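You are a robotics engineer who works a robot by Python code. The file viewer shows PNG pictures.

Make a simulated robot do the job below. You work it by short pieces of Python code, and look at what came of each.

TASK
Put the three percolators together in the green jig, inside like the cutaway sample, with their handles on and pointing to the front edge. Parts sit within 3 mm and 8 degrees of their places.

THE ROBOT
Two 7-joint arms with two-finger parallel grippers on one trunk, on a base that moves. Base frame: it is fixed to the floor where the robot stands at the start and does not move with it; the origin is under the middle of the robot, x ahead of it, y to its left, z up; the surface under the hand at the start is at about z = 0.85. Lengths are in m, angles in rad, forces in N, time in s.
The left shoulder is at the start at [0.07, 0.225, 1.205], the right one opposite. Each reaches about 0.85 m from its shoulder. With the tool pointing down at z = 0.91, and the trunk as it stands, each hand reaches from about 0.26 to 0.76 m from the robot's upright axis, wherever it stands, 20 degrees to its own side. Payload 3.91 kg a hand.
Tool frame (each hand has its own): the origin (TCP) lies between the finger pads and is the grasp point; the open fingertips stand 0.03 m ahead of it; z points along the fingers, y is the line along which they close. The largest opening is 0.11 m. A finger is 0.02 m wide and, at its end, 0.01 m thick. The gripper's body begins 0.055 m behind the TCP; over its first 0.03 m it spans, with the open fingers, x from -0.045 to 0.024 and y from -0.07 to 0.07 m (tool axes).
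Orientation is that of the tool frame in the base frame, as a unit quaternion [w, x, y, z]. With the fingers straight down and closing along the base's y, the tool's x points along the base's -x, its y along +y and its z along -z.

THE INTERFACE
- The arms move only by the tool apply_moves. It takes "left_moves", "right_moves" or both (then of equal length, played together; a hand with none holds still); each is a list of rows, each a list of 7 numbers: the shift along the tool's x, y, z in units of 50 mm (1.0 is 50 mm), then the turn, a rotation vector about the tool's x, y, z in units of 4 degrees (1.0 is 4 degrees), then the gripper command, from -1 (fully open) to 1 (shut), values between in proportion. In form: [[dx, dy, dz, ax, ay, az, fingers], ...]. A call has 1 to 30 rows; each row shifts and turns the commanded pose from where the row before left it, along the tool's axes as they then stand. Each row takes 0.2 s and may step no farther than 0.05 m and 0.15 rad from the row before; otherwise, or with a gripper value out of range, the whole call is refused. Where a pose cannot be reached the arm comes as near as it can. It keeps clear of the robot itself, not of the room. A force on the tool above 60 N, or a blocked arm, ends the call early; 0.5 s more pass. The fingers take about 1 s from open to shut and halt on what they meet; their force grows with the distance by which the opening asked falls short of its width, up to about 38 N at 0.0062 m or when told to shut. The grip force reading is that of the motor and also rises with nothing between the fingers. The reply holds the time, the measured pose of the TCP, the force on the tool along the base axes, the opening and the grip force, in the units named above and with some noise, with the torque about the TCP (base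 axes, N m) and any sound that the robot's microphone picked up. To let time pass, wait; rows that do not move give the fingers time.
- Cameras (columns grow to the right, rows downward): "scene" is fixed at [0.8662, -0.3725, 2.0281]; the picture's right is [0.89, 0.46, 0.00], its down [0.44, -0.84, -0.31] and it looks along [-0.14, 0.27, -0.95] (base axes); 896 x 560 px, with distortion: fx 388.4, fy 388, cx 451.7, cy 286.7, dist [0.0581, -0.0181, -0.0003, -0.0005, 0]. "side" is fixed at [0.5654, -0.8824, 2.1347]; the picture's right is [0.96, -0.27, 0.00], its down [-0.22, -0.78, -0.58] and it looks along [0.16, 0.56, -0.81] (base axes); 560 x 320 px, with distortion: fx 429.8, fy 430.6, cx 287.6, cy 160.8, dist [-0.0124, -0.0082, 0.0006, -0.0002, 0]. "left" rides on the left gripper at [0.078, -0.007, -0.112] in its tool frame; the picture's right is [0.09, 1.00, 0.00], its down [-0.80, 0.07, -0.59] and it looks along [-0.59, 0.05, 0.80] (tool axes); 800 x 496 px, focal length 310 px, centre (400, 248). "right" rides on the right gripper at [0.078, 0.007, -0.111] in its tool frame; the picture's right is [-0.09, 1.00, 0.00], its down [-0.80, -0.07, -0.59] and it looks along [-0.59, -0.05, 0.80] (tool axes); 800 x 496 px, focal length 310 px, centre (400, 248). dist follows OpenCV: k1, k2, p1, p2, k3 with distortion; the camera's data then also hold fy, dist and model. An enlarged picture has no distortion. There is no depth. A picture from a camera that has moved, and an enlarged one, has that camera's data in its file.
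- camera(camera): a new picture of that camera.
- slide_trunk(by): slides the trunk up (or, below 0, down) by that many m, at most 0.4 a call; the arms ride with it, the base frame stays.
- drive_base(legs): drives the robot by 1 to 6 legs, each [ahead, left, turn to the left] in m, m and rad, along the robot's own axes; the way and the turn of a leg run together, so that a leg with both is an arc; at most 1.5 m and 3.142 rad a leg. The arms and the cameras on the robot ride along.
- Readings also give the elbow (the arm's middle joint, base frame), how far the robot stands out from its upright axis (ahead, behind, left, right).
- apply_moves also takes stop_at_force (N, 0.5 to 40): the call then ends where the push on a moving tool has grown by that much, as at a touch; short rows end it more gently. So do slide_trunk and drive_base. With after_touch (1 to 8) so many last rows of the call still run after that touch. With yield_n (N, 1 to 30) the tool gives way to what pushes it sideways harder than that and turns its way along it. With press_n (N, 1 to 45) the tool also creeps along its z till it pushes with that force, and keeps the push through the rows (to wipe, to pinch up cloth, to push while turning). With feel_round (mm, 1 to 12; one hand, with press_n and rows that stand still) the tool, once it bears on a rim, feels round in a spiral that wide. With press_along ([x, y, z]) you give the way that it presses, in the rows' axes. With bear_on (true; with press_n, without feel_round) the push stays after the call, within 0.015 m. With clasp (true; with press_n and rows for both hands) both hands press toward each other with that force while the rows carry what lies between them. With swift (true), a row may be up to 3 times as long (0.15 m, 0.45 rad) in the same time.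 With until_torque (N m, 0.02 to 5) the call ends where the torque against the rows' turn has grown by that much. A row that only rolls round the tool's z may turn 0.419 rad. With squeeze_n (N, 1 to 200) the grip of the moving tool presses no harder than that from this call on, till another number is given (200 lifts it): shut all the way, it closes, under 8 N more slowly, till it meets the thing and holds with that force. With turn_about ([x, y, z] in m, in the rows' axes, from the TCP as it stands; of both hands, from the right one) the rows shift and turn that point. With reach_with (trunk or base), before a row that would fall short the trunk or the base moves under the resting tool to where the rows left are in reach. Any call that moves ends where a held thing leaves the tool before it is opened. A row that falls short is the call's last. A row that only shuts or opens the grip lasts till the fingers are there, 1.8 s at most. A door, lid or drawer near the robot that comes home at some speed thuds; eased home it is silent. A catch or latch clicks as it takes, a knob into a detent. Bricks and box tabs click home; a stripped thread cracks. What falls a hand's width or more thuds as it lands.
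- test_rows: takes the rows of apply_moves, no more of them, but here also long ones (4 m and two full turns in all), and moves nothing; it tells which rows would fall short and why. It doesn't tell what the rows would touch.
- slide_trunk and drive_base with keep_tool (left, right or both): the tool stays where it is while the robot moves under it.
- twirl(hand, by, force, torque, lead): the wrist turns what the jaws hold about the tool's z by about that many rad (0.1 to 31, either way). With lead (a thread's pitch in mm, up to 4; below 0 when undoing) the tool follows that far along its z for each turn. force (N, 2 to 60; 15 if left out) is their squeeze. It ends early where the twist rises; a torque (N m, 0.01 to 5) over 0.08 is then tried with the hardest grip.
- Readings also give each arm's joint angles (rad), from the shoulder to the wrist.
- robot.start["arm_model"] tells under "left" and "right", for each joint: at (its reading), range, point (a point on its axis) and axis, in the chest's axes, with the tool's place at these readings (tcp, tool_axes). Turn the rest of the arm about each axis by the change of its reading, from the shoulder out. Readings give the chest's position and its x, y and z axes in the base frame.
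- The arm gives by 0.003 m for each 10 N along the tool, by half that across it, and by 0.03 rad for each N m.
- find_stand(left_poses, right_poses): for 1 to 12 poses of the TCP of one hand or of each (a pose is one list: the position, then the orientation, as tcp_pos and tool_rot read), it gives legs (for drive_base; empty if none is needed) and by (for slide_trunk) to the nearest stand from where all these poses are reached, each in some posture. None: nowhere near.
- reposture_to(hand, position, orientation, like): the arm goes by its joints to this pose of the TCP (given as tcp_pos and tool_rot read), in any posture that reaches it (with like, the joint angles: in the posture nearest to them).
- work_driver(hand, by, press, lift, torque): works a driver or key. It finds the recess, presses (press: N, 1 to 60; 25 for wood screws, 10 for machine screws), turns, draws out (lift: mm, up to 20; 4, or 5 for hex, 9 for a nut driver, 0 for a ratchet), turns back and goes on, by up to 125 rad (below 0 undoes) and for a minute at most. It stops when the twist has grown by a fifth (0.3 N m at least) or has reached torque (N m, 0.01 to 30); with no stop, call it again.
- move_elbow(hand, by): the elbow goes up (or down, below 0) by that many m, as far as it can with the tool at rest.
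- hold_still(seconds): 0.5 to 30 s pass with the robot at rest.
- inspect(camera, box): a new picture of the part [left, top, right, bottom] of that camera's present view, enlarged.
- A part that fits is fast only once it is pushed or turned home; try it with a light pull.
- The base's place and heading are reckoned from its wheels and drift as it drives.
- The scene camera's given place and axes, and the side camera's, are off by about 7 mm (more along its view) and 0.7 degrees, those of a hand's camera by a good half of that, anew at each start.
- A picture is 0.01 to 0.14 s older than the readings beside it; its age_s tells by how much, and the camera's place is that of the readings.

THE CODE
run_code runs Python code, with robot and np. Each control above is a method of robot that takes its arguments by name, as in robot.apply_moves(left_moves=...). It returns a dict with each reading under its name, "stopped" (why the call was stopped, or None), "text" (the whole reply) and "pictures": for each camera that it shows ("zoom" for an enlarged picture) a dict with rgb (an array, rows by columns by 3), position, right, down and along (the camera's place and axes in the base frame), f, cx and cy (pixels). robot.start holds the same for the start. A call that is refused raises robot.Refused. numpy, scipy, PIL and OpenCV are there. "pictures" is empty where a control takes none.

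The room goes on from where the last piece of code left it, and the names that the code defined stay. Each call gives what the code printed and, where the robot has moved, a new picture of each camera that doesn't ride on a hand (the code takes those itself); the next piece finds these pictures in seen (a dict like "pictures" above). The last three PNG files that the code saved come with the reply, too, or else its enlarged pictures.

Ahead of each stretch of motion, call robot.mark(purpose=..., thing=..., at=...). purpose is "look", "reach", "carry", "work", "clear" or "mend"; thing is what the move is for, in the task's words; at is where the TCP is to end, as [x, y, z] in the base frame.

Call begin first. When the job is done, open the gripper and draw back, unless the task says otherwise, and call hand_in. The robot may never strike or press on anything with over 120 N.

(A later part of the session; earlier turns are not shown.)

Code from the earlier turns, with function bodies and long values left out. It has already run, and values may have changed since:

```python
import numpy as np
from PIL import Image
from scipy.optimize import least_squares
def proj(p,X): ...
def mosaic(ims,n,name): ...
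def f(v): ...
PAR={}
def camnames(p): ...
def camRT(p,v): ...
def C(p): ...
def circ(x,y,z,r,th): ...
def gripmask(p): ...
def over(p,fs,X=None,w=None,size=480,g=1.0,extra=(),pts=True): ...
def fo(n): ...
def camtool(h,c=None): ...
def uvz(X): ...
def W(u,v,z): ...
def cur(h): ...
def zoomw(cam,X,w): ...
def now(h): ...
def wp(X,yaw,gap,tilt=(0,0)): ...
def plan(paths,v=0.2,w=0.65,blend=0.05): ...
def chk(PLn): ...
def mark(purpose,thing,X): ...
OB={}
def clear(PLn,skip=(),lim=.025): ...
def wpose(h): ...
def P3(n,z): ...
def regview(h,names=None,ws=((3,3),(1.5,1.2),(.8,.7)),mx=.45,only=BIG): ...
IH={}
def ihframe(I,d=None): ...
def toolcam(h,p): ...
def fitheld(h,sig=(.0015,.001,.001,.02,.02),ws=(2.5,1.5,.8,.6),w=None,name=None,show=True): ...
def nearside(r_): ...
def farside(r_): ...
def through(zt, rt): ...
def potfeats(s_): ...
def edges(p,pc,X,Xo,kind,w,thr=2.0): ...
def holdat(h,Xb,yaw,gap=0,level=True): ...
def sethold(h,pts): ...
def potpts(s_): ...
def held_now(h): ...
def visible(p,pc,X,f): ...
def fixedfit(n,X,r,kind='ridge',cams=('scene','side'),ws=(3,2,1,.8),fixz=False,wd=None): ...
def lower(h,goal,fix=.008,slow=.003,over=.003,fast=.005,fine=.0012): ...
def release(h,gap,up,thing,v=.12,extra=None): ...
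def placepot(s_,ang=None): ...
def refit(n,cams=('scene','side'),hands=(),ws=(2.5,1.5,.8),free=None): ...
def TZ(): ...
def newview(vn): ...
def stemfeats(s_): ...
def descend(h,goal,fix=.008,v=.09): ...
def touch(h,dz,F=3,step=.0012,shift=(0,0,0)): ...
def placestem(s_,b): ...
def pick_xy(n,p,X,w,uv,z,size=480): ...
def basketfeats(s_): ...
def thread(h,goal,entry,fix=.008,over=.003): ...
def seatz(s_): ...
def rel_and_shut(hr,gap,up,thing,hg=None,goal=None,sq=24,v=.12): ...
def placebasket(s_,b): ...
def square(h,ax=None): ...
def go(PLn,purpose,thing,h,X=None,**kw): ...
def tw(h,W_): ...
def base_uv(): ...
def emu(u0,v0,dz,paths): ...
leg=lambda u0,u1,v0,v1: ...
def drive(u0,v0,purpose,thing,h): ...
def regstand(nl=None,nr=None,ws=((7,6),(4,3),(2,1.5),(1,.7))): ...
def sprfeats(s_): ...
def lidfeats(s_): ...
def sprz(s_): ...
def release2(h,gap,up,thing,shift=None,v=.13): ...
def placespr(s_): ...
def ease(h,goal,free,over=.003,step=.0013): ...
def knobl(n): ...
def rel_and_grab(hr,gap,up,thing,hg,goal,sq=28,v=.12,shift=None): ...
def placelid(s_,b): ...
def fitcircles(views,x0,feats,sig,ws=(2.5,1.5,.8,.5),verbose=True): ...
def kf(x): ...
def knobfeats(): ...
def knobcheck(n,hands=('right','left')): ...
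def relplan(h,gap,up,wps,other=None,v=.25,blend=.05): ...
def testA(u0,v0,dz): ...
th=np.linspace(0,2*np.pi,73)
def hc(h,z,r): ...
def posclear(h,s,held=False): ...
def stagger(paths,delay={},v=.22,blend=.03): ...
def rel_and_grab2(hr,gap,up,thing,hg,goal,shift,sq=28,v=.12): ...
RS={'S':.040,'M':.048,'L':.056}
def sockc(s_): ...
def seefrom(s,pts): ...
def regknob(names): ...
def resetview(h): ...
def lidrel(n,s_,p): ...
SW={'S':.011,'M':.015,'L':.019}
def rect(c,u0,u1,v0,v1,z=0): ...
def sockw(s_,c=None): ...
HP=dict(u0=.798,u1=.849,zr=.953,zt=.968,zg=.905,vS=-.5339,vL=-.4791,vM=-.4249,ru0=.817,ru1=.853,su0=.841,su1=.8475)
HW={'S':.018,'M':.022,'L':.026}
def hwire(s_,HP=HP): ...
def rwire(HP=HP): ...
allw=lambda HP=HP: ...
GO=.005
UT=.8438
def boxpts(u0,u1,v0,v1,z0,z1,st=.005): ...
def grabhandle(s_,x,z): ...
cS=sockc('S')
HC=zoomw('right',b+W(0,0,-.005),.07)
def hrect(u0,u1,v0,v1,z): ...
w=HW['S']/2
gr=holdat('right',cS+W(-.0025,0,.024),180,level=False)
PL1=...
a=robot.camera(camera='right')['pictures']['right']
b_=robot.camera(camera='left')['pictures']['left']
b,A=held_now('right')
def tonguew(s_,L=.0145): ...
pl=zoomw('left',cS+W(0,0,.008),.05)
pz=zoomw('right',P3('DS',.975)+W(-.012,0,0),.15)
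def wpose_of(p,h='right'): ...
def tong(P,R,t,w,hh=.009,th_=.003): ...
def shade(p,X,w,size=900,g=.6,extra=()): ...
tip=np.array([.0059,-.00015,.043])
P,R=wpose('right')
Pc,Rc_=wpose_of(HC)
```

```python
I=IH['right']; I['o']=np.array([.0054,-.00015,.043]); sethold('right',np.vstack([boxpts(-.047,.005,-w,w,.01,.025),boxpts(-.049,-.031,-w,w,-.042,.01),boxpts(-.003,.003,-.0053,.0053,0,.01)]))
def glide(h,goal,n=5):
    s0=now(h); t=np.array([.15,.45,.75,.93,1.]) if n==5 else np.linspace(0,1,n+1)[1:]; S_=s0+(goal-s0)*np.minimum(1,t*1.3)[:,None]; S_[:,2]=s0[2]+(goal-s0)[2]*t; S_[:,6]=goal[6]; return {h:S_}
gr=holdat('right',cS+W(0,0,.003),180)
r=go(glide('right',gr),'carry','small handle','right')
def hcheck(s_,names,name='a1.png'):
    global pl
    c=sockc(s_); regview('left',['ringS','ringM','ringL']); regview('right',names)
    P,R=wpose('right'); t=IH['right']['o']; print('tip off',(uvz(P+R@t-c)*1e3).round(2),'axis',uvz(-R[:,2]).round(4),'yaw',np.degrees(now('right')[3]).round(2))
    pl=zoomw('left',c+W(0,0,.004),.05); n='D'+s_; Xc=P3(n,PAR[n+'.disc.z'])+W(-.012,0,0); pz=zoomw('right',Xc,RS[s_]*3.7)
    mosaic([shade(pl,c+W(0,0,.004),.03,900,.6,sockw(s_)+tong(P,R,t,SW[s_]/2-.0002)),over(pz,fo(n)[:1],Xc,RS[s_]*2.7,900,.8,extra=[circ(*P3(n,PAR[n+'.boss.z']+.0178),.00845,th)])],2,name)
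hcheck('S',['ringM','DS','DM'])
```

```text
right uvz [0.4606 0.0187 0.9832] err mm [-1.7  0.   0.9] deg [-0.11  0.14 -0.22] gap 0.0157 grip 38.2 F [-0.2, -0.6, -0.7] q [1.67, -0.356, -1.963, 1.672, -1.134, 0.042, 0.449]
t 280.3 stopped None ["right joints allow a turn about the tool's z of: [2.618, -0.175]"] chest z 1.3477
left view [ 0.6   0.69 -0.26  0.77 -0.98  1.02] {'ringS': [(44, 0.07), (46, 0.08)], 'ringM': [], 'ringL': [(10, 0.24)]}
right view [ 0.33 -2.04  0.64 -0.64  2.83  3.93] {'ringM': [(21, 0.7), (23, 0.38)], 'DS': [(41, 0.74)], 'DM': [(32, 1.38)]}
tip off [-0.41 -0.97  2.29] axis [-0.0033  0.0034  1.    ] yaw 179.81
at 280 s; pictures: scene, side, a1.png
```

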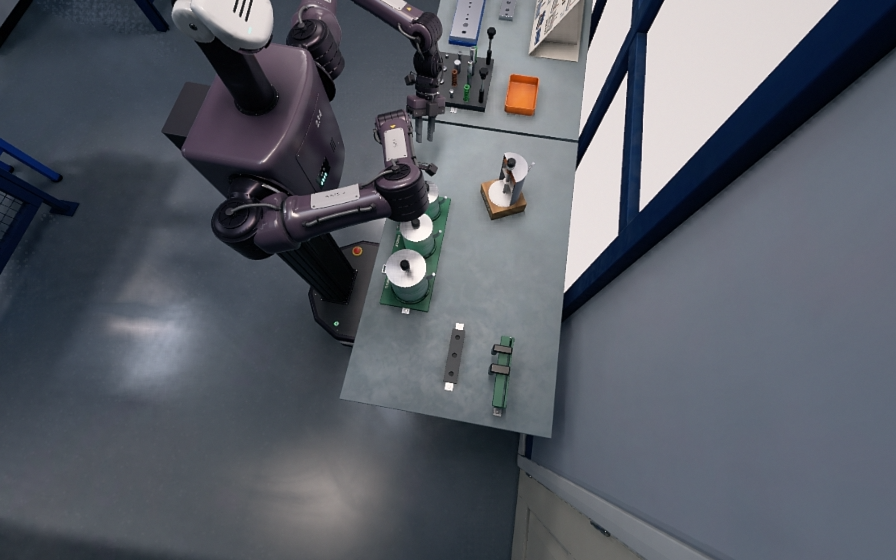

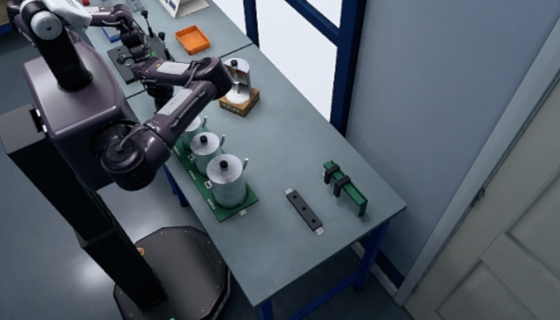

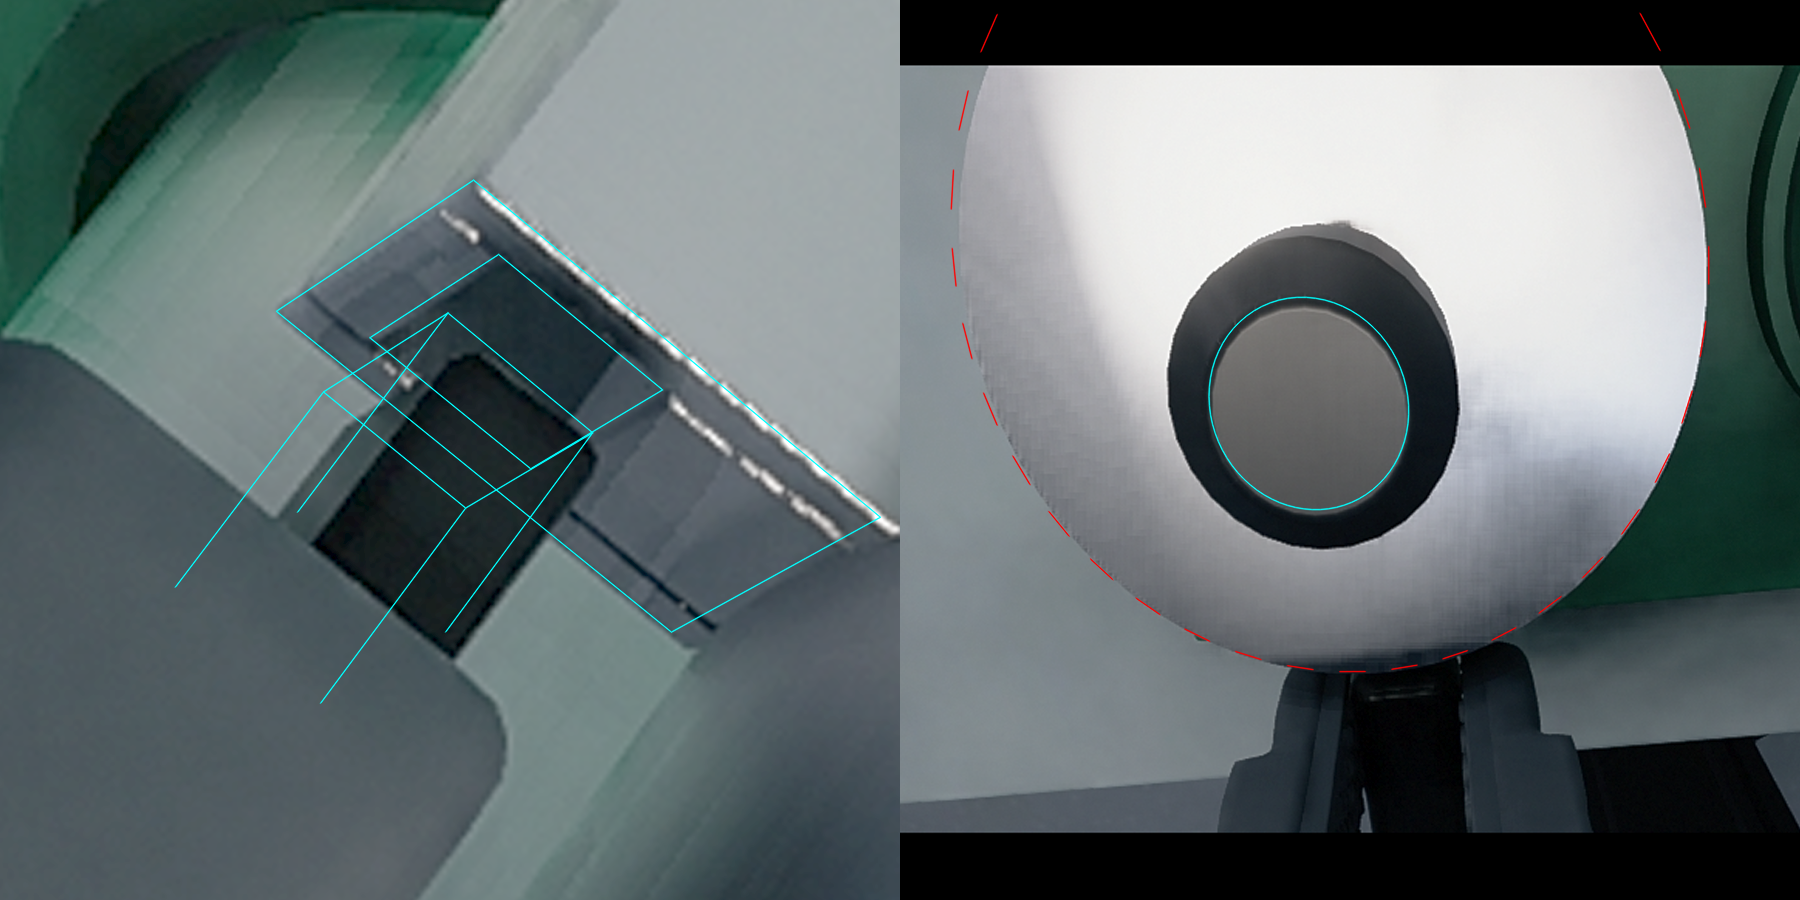

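```python
def shiftview(h,dpos):
    vn=cur(h)[1]; ks=[f'vw.{vn}.{k}' for k in range(3)]; P0,_=wpose(h); J=[]
    for k in ks: PAR[k]+=1e-4; J.append((wpose(h)[0]-P0)/1e-4); PAR[k]-=1e-4
    d=np.linalg.solve(np.array(J).T,dpos)
    for k,x in zip(ks,d): PAR[k]+=x
def reglid(s_):
    n='D'+s_; resetview('right'); Xc=P3(n,PAR[n+'.disc.z'])+W(-.008,0,0); p=zoomw('right',Xc,RS[s_]*4); pc=C(p); m=gripmask(p)
    x0=P3(n,PAR[n+'.disc.z']); x=x0.copy(); T=np.linspace(0,2*np.pi,180,endpoint=False); dk=PAR['lidb.z']-PAR['lid.z']+.0178
    F=[(0,PAR[f'lid{s_}.disc.r'],'any'),(dk,.00845,'bin')]
    for w_ in(4,2.5,1.5,.8,.5):
        E=[]
        for z,r_,k in F:
            X=circ(x[0],x[1],x[2]+z,r_,T); dd=(x+[0,0,z]-pc['position'])@pc['along']; e,n_,ok=edges(p,pc,X,circ(x[0],x[1],x[2]+z,r_*1.05,T),k,max(1.5,min(w_,r_*300)/1000/dd*p['f']),1.0)
            u=np.clip(np.round(proj(pc,X)).astype(int),0,[m.shape[1]-1,m.shape[0]-1]); ok&=~m[u[:,1],u[:,0]]; E.append((T[ok],e[ok],n_[ok]))
        def f(x,raw=False):
            rr=[((np.atleast_2d(proj(pc,circ(x[0],x[1],x[2]+z,r_,t)))-e)*n_).sum(1) if len(t) else np.zeros(0) for (z,r_,k),(t,e,n_) in zip(F,E)]
            if raw: return rr
            s=max(.8,2.5*w_); return np.r_[np.concatenate([wt*np.sign(q)*s*np.sqrt(np.log1p((q/s)**2))*np.sqrt(min(1,24/max(len(q),1))) for q,wt in zip(rr,(1,.35))]),(x-x0)/.003]
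        x=least_squares(f,x,x_scale=1e-3).x
    print('lid seen at',(uvz(x-x0)*1e3).round(2),[(len(q),round(float(np.median(np.abs(q))),2)) for q in f(x,True) if len(q)])
    shiftview('right',x0-x); return p
def hcheck(s_,name='a1.png'):
    global pl
    c=sockc(s_); regview('left',['ringS','ringM','ringL']); pz=reglid(s_)
    P,R=wpose('right'); t=IH['right']['o']; print('tip off',(uvz(P+R@t-c)*1e3).round(2),'axis',uvz(-R[:,2]).round(4),'yaw',np.degrees(now('right')[3]).round(2))
    pl=zoomw('left',c+W(0,0,.004),.05); n='D'+s_; Xc=P3(n,PAR[n+'.disc.z'])+W(-.012,0,0)
    mosaic([shade(pl,c+W(0,0,.004),.03,900,.6,sockw(s_)+tong(P,R,t,SW[s_]/2-.0002)),over(pz,fo(n)[:1],Xc,RS[s_]*2.7,900,.8,extra=[circ(*P3(n,PAR[n+'.boss.z']+.0178),.00845,th)])],2,name)
print(PAR['DS.disc.z'],PAR['DS.boss.z'],uvz(P3('DS',0)-P3('PS',0)))
hcheck('S')
mosaic([over(zoomw('right',sockc('M'),.08),fo('DM')[:1],sockc('M'),.05,700,.7,extra=sockw('M')),over(zoomw('right',P3('ringM',.8726)+W(0,.05,0),.15),fo('ringM')[:2],P3('ringM',.8726)+W(0,.05,0),.1,700,.6)],2,'a2.png')
```

```text
0.9707657129290073 0.9854657129290073 [0.0006 0.0017 0.    ]
left view [ 0.61  0.74 -0.25  0.92 -0.99  1.01] {'ringS': [(44, 0.07), (46, 0.1)], 'ringM': [], 'ringL': [(10, 0.2)]}
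lid seen at [-1.96  0.89  0.74] [(100, 0.14), (180, 0.2)]
tip off [ 0.46 -0.84  3.23] axis [-0.0044 -0.0012  1.    ] yaw 179.89
at 280 s; pictures: a1.png, a2.png
```

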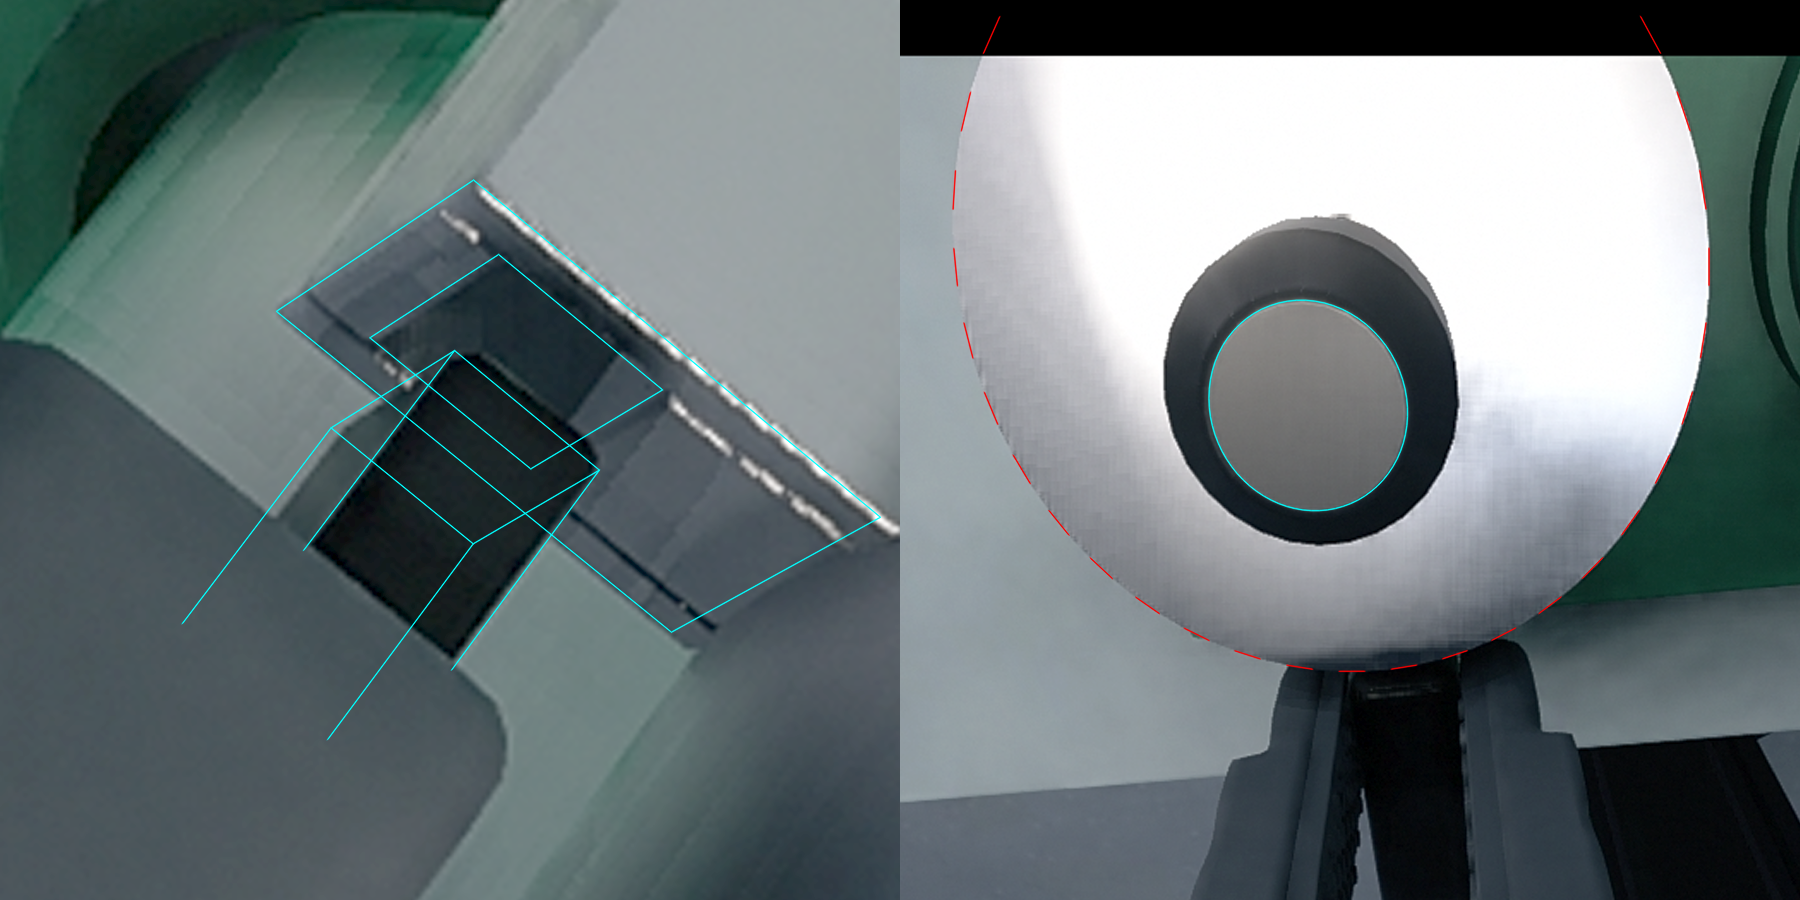

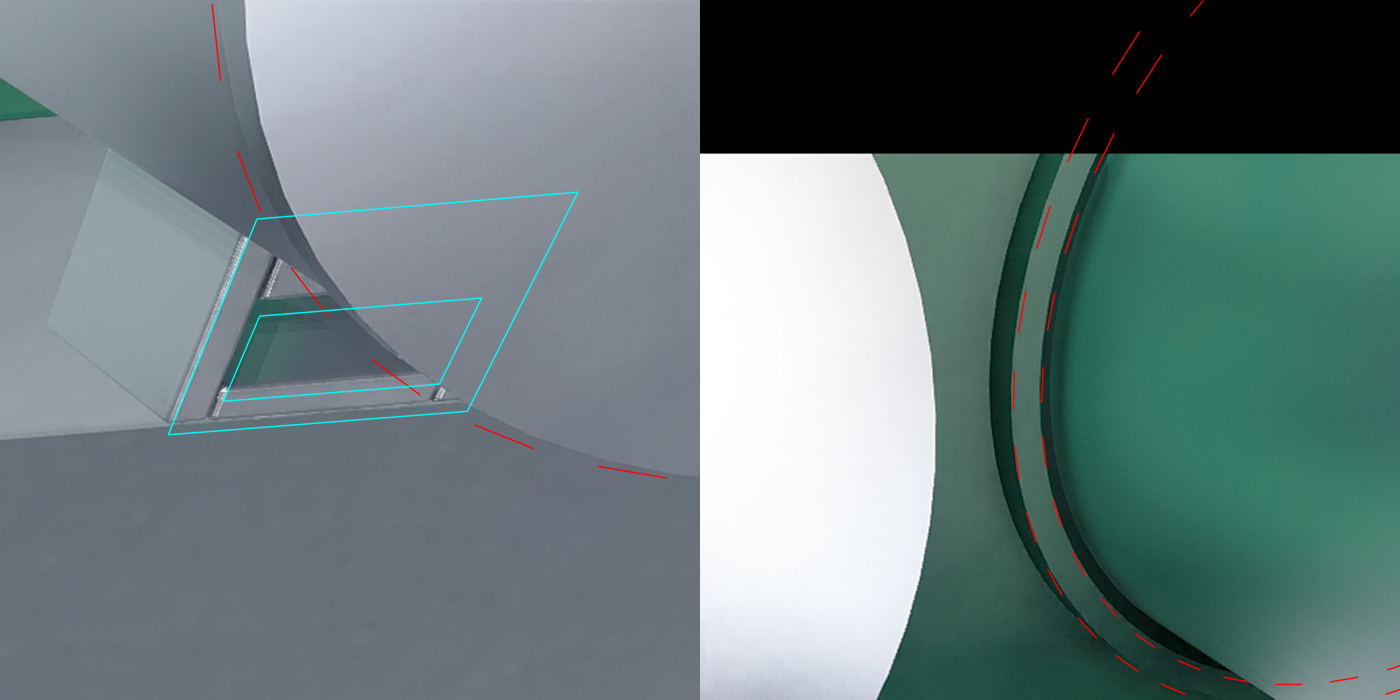

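```python
def slotin(h,shift,free,depth,step=.0012,dyaw=0):
    s0=now(h); zs=[free*.2,free*.45,free*.7]; zs+=list(np.arange(free*.7+step,free+depth+step/2,step)); S_=np.tile(s0,(len(zs),1)); t=np.minimum(1,np.arange(1,len(zs)+1)/2)
    S_[:,:3]+=t[:,None]*np.array(shift); S_[:,2]-=zs; S_[:,3]+=t*np.radians(dyaw); return {h:S_}
PL1=slotin('right',W(-.0004,.0006,0),.0032,.014,dyaw=.3); print(len(PL1['right']))
r=go(PL1,'work','small handle','right',X=now('right')-np.r_[0,0,.0135,0,0,0,0],stop_at_force=5)
hcheck('S')
```

```text
15
right uvz [0.4595 0.0199 0.9674] err mm [-2.7  1.5  1.5] deg [0.17 0.07 0.13] gap 0.0157 grip 38.3 F [-0.2, -0.2, -0.4] q [1.599, -0.351, -1.957, 1.642, -1.171, -0.007, 0.405]
t 283.6 stopped None ["right joints allow a turn about the tool's z of: [2.618, -0.175]"] chest z 1.3427
left view [ 0.45  0.79 -0.07  1.1  -0.83  1.43] {'ringS': [(43, 0.09), (47, 0.11)], 'ringM': [(11, 0.28)], 'ringL': [(10, 0.08), (11, 0.12)]}
lid seen at [-2.69  1.24  0.24] [(93, 0.16), (180, 0.25)]
tip off [ -0.05   0.18 -12.13] axis [-0.0027 -0.0031  1.    ] yaw 180.36
at 284 s; pictures: scene, side, a1.png
```

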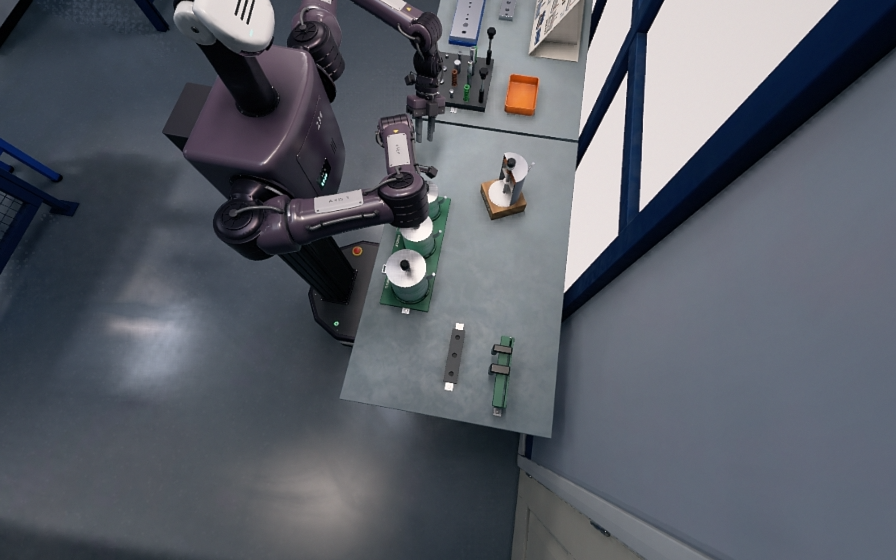

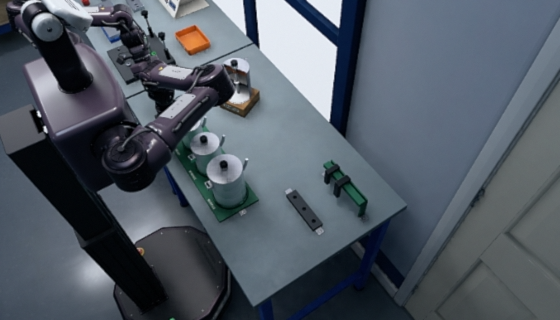

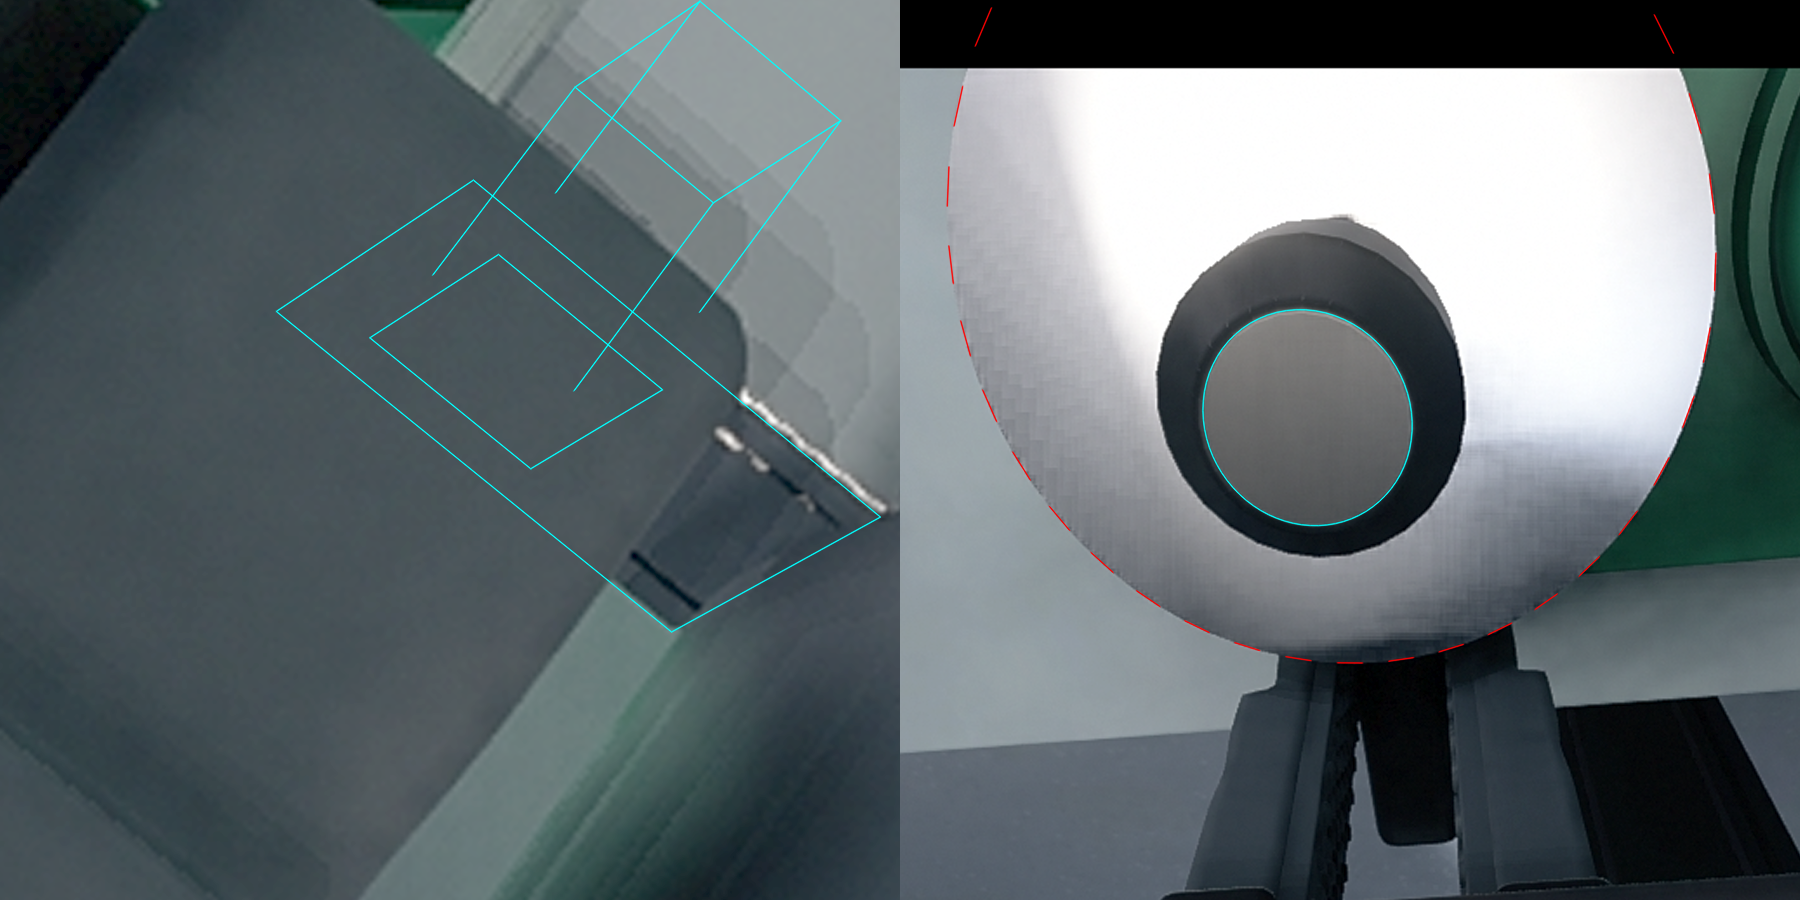

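```python
pl2=zoomw('left',cS+W(-.015,0,-.003),.085)
lines=[np.array([cS+W(u,.008,z) for u in(-.05,.005)]) for z in(0,.012)]
mosaic([shade(pl2,cS+W(-.015,0,-.003),.07,900,.45,lines),shade(pl2,cS+W(-.015,0,-.003),.07,900,.45)],2,'a1.png')
mosaic([shade(zoomw('side',cS,.12),cS+W(-.015,0,0),.1,800,.5),shade(zoomw('scene',cS,.12),cS+W(-.015,0,0),.1,800,.5)],2,'a2.png')
```

```text
at 284 s; pictures: a1.png, a2.png
```

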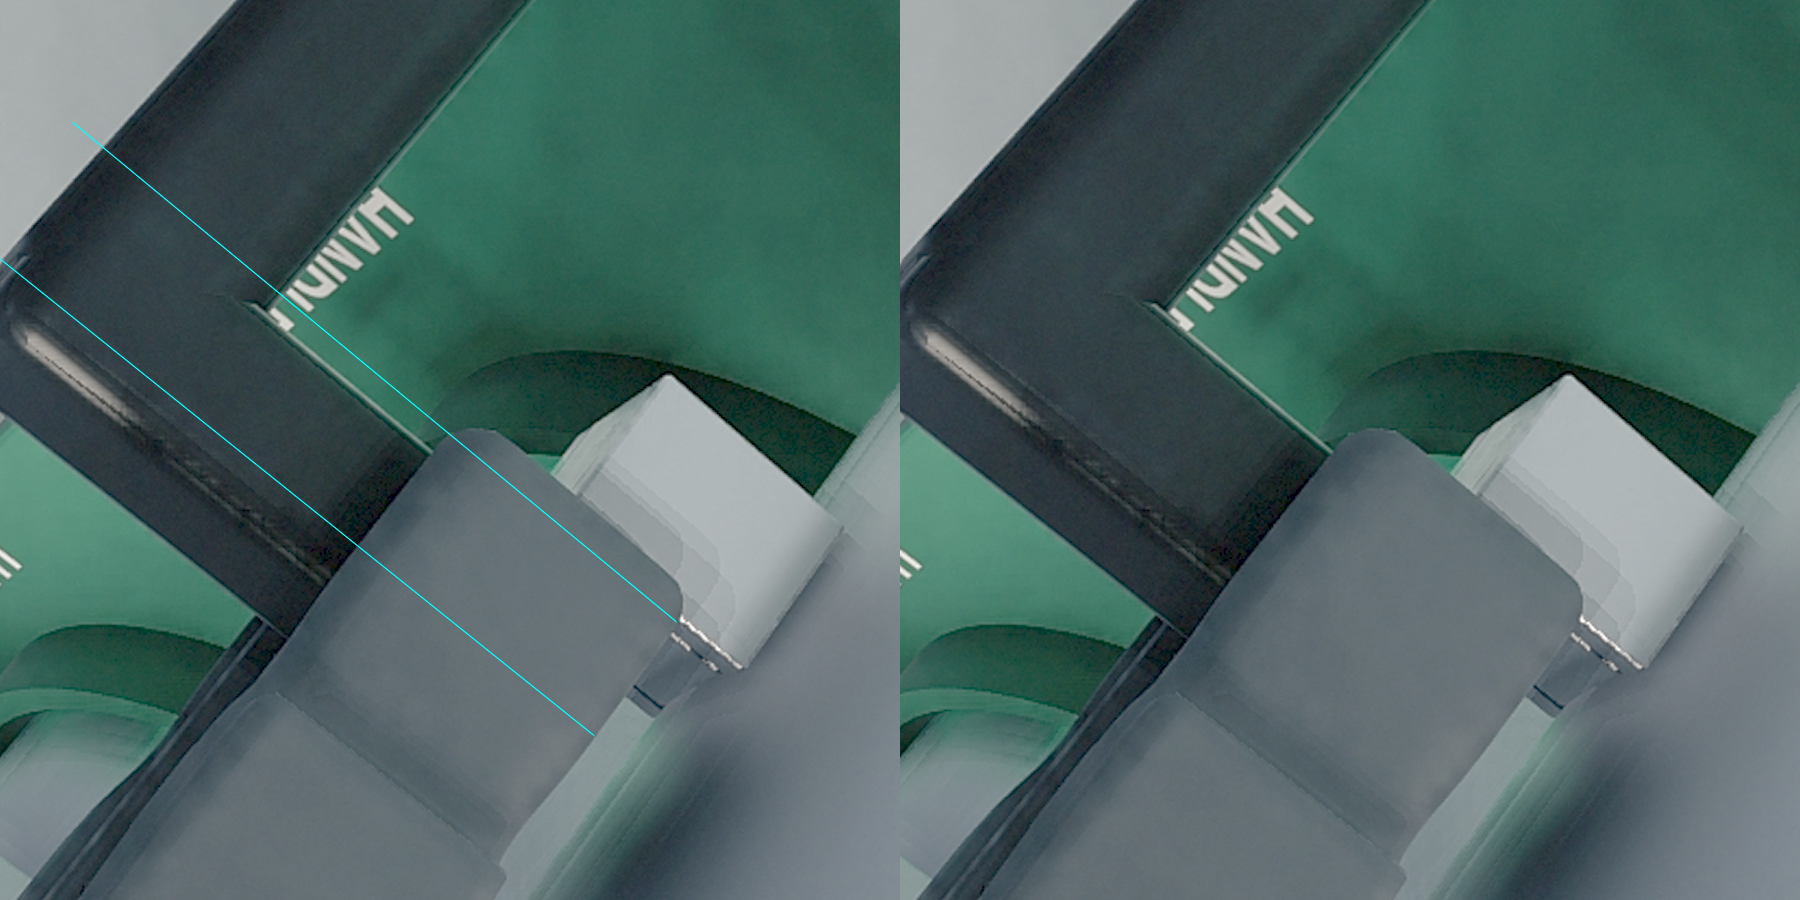

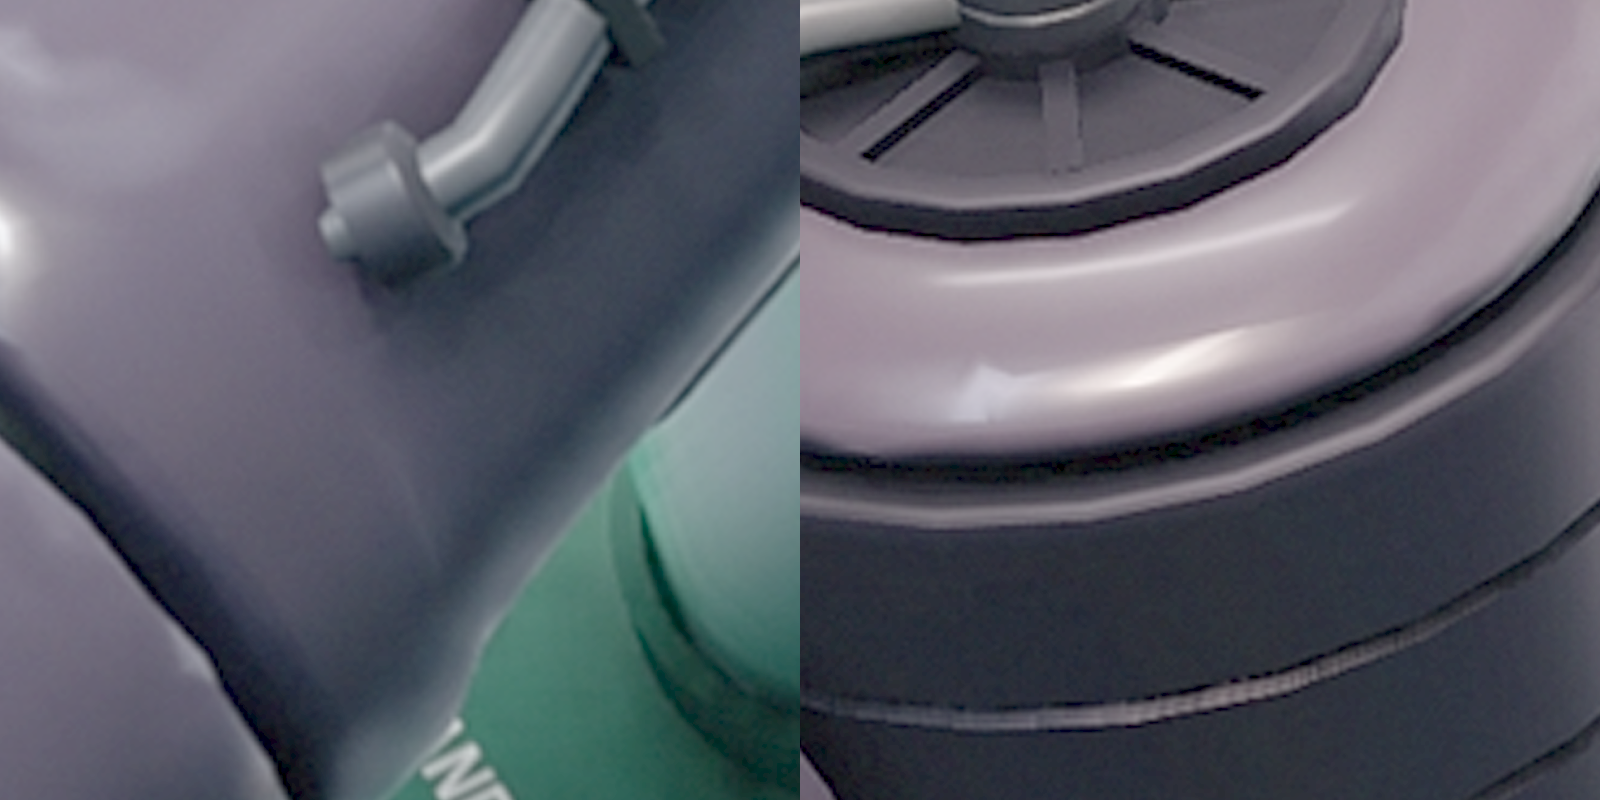

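```python
mark('work','small handle',now('right')-np.r_[0,0,.0013,0,0,0,0])
r=touch('right',.007,F=15,step=.001)
hcheck('S')
pl2=zoomw('left',cS+W(-.015,0,-.003),.085)
mosaic([shade(pl2,cS+W(-.015,0,-.003),.07,900,.45,lines)],1,'a2.png')
```

```text
right uvz [0.4597 0.0203 0.9676] err mm [-2.5  1.6  7.4] deg [-0.02 -0.22  0.17] gap 0.0157 grip 38.7 F [0.2, 0.6, 1.3] q [1.597, -0.353, -1.957, 1.635, -1.173, -0.002, 0.401]
t 285.5 stopped stopped in row 7 (right hand): the force on the tool changed by as much as was asked; the commanded pose now lies on the row's line, as far along as the tool got ["right joints allow a turn about the tool's z of: [2.618, -0.175]", 'heard: snap', "stopped in row 7 (right hand): the force on the tool changed by as much as was asked; the commanded pose now lies on the row's line, as far along as the tool got"] chest z 1.3425
left view [ 0.7   0.81 -0.1   1.03 -0.92  1.36] {'ringS': [(43, 0.06), (47, 0.12)], 'ringM': [], 'ringL': [(10, 0.15), (13, 0.1)]}
lid seen at [-2.49  1.28  1.  ] [(94, 0.13), (180, 0.29)]
tip off [ -0.25   0.38 -12.71] axis [ 0.0014 -0.0004  1.    ] yaw 180.35
at 286 s; pictures: scene, side, a1.png, a2.png
```

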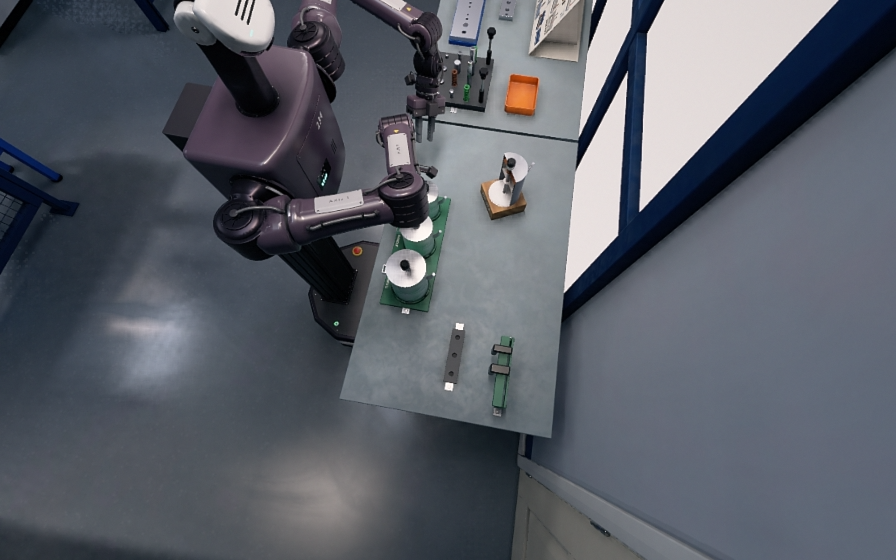

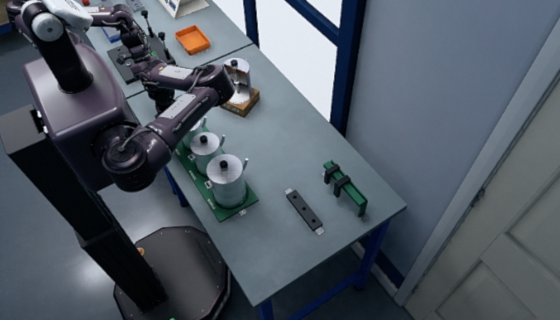

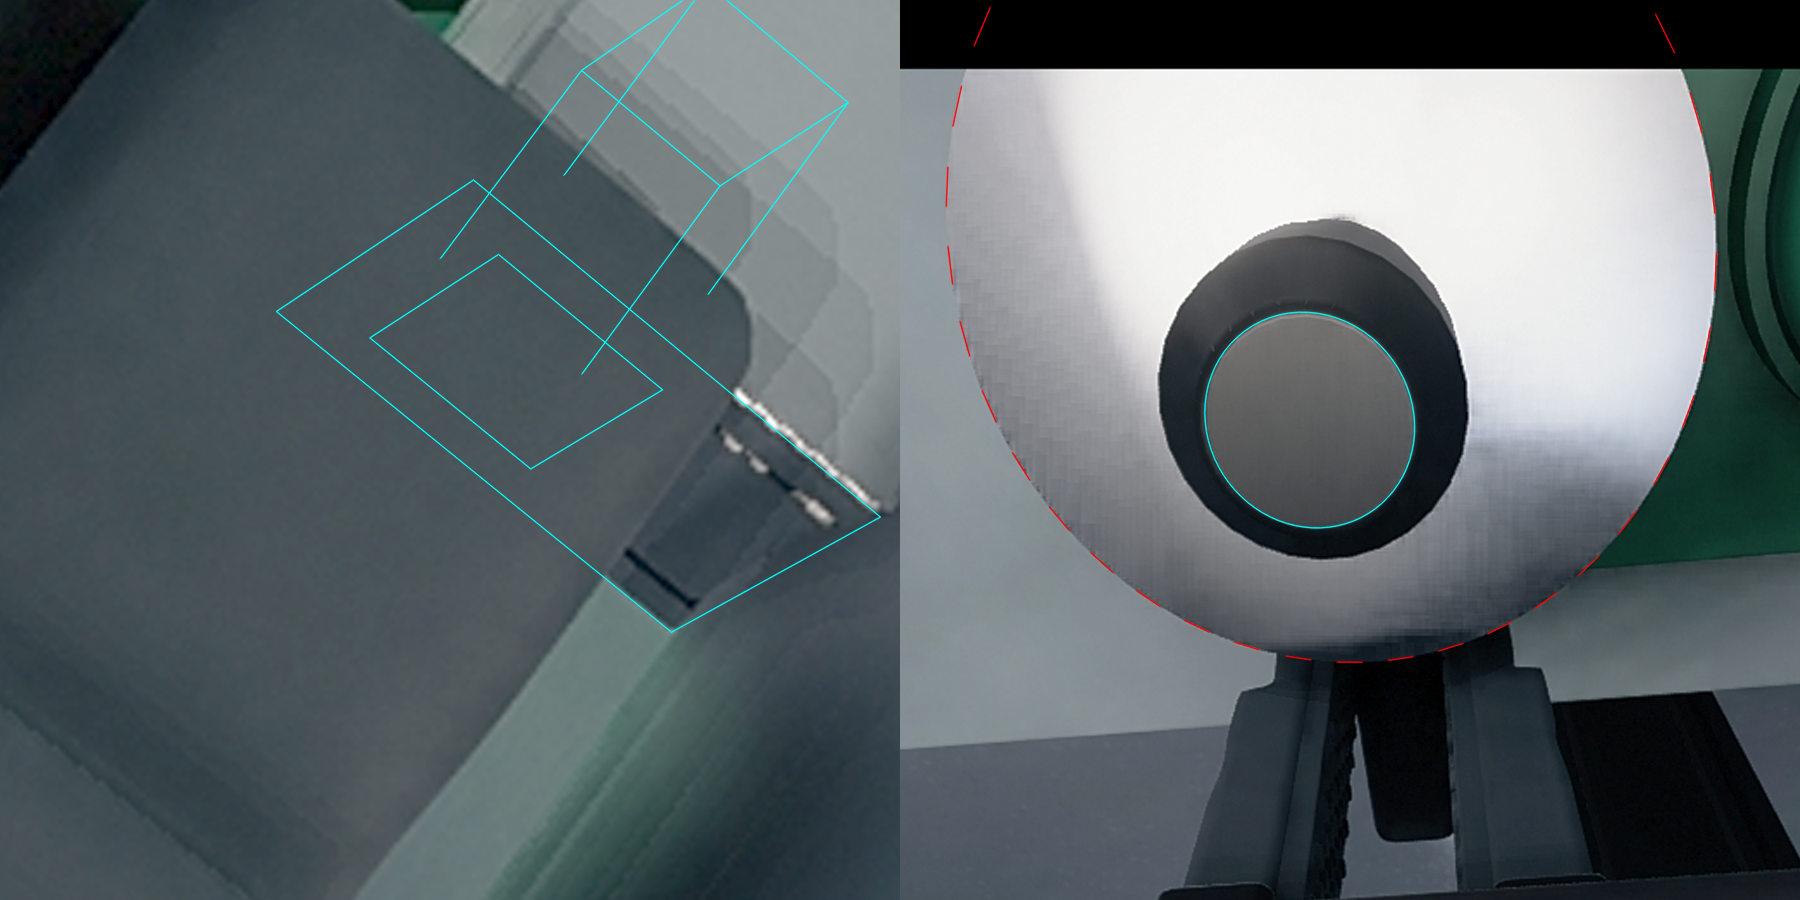

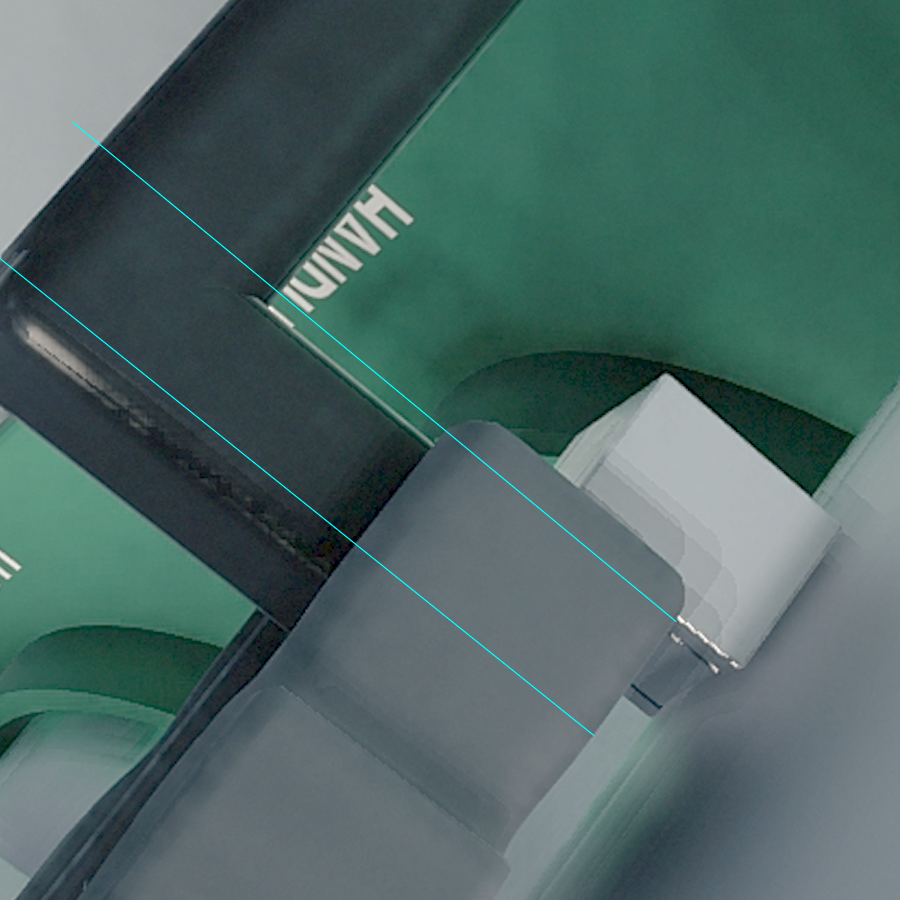

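```python
r=release2('right',.034,.07,'small handle')
def placehandle(s_):
    c=uvz(sockc(s_)); w=HW[s_]/2; OB['H'+s_]=[('b',c[0]-.047,c[0]+.005,c[1]-w,c[1]+w,c[2],c[2]+.015),('b',c[0]-.052,c[0]-.03,c[1]-w,c[1]+w,c[2]-.055,c[2])]
placehandle('S')
regview('left',['ringS','ringM','ringL']); pl2=zoomw('left',cS+W(-.012,0,-.008),.13); pz=reglid('S')
mosaic([shade(pl2,cS+W(-.012,0,-.008),.11,900,.5,lines),shade(zoomw('right',cS+W(-.01,0,0),.15),cS+W(-.01,0,0),.11,900,.6,sockw('S'))],2,'a1.png')
gr=wp(W(UT-GO,HP['vM'],1.022),180,.04)
PL1=plan({'right':[wp(W(.465,-.01,1.085),180,.036),wp(W(.62,-.06,1.085),180,.04),wp(W(.825,-.40,1.06),180,.04),gr]},v=.24,blend=.05); clear(PL1,lim=.04); chk(PL1)
```

```text
right uvz [0.4595 0.02   1.039 ] err mm [-2.7  1.   2.5] deg [ 0.04  0.21 -0.36] gap 0.034 grip 0.1 F [0.8, 0.4, 0.1] q [1.775, -0.316, -1.819, 1.747, -1.232, 0.127, 0.48]
t 287.8 stopped None ["right joints allow a turn about the tool's z of: [2.618, -0.873]"] chest z 1.3434
left view [ 0.48  0.83 -0.09  1.11 -0.91  1.34] {'ringS': [(43, 0.08), (47, 0.1)], 'ringM': [], 'ringL': [(11, 0.06), (9, 0.06)]}
lid seen at [-2.3   1.72  0.78] [(126, 0.12), (180, 0.32)]
right near: {'hand-PS': '39mm@0', 'hand-DS': '35mm@0', 'hand-KS': '37mm@0', 'hand-hM': '24mm@16', 'hand-hL': '26mm@16', 'hand-rack': '38mm@16'}
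hand-hand 0.12
{'right': 16} every row is in reach
at 288 s; pictures: scene, side, a1.png
```

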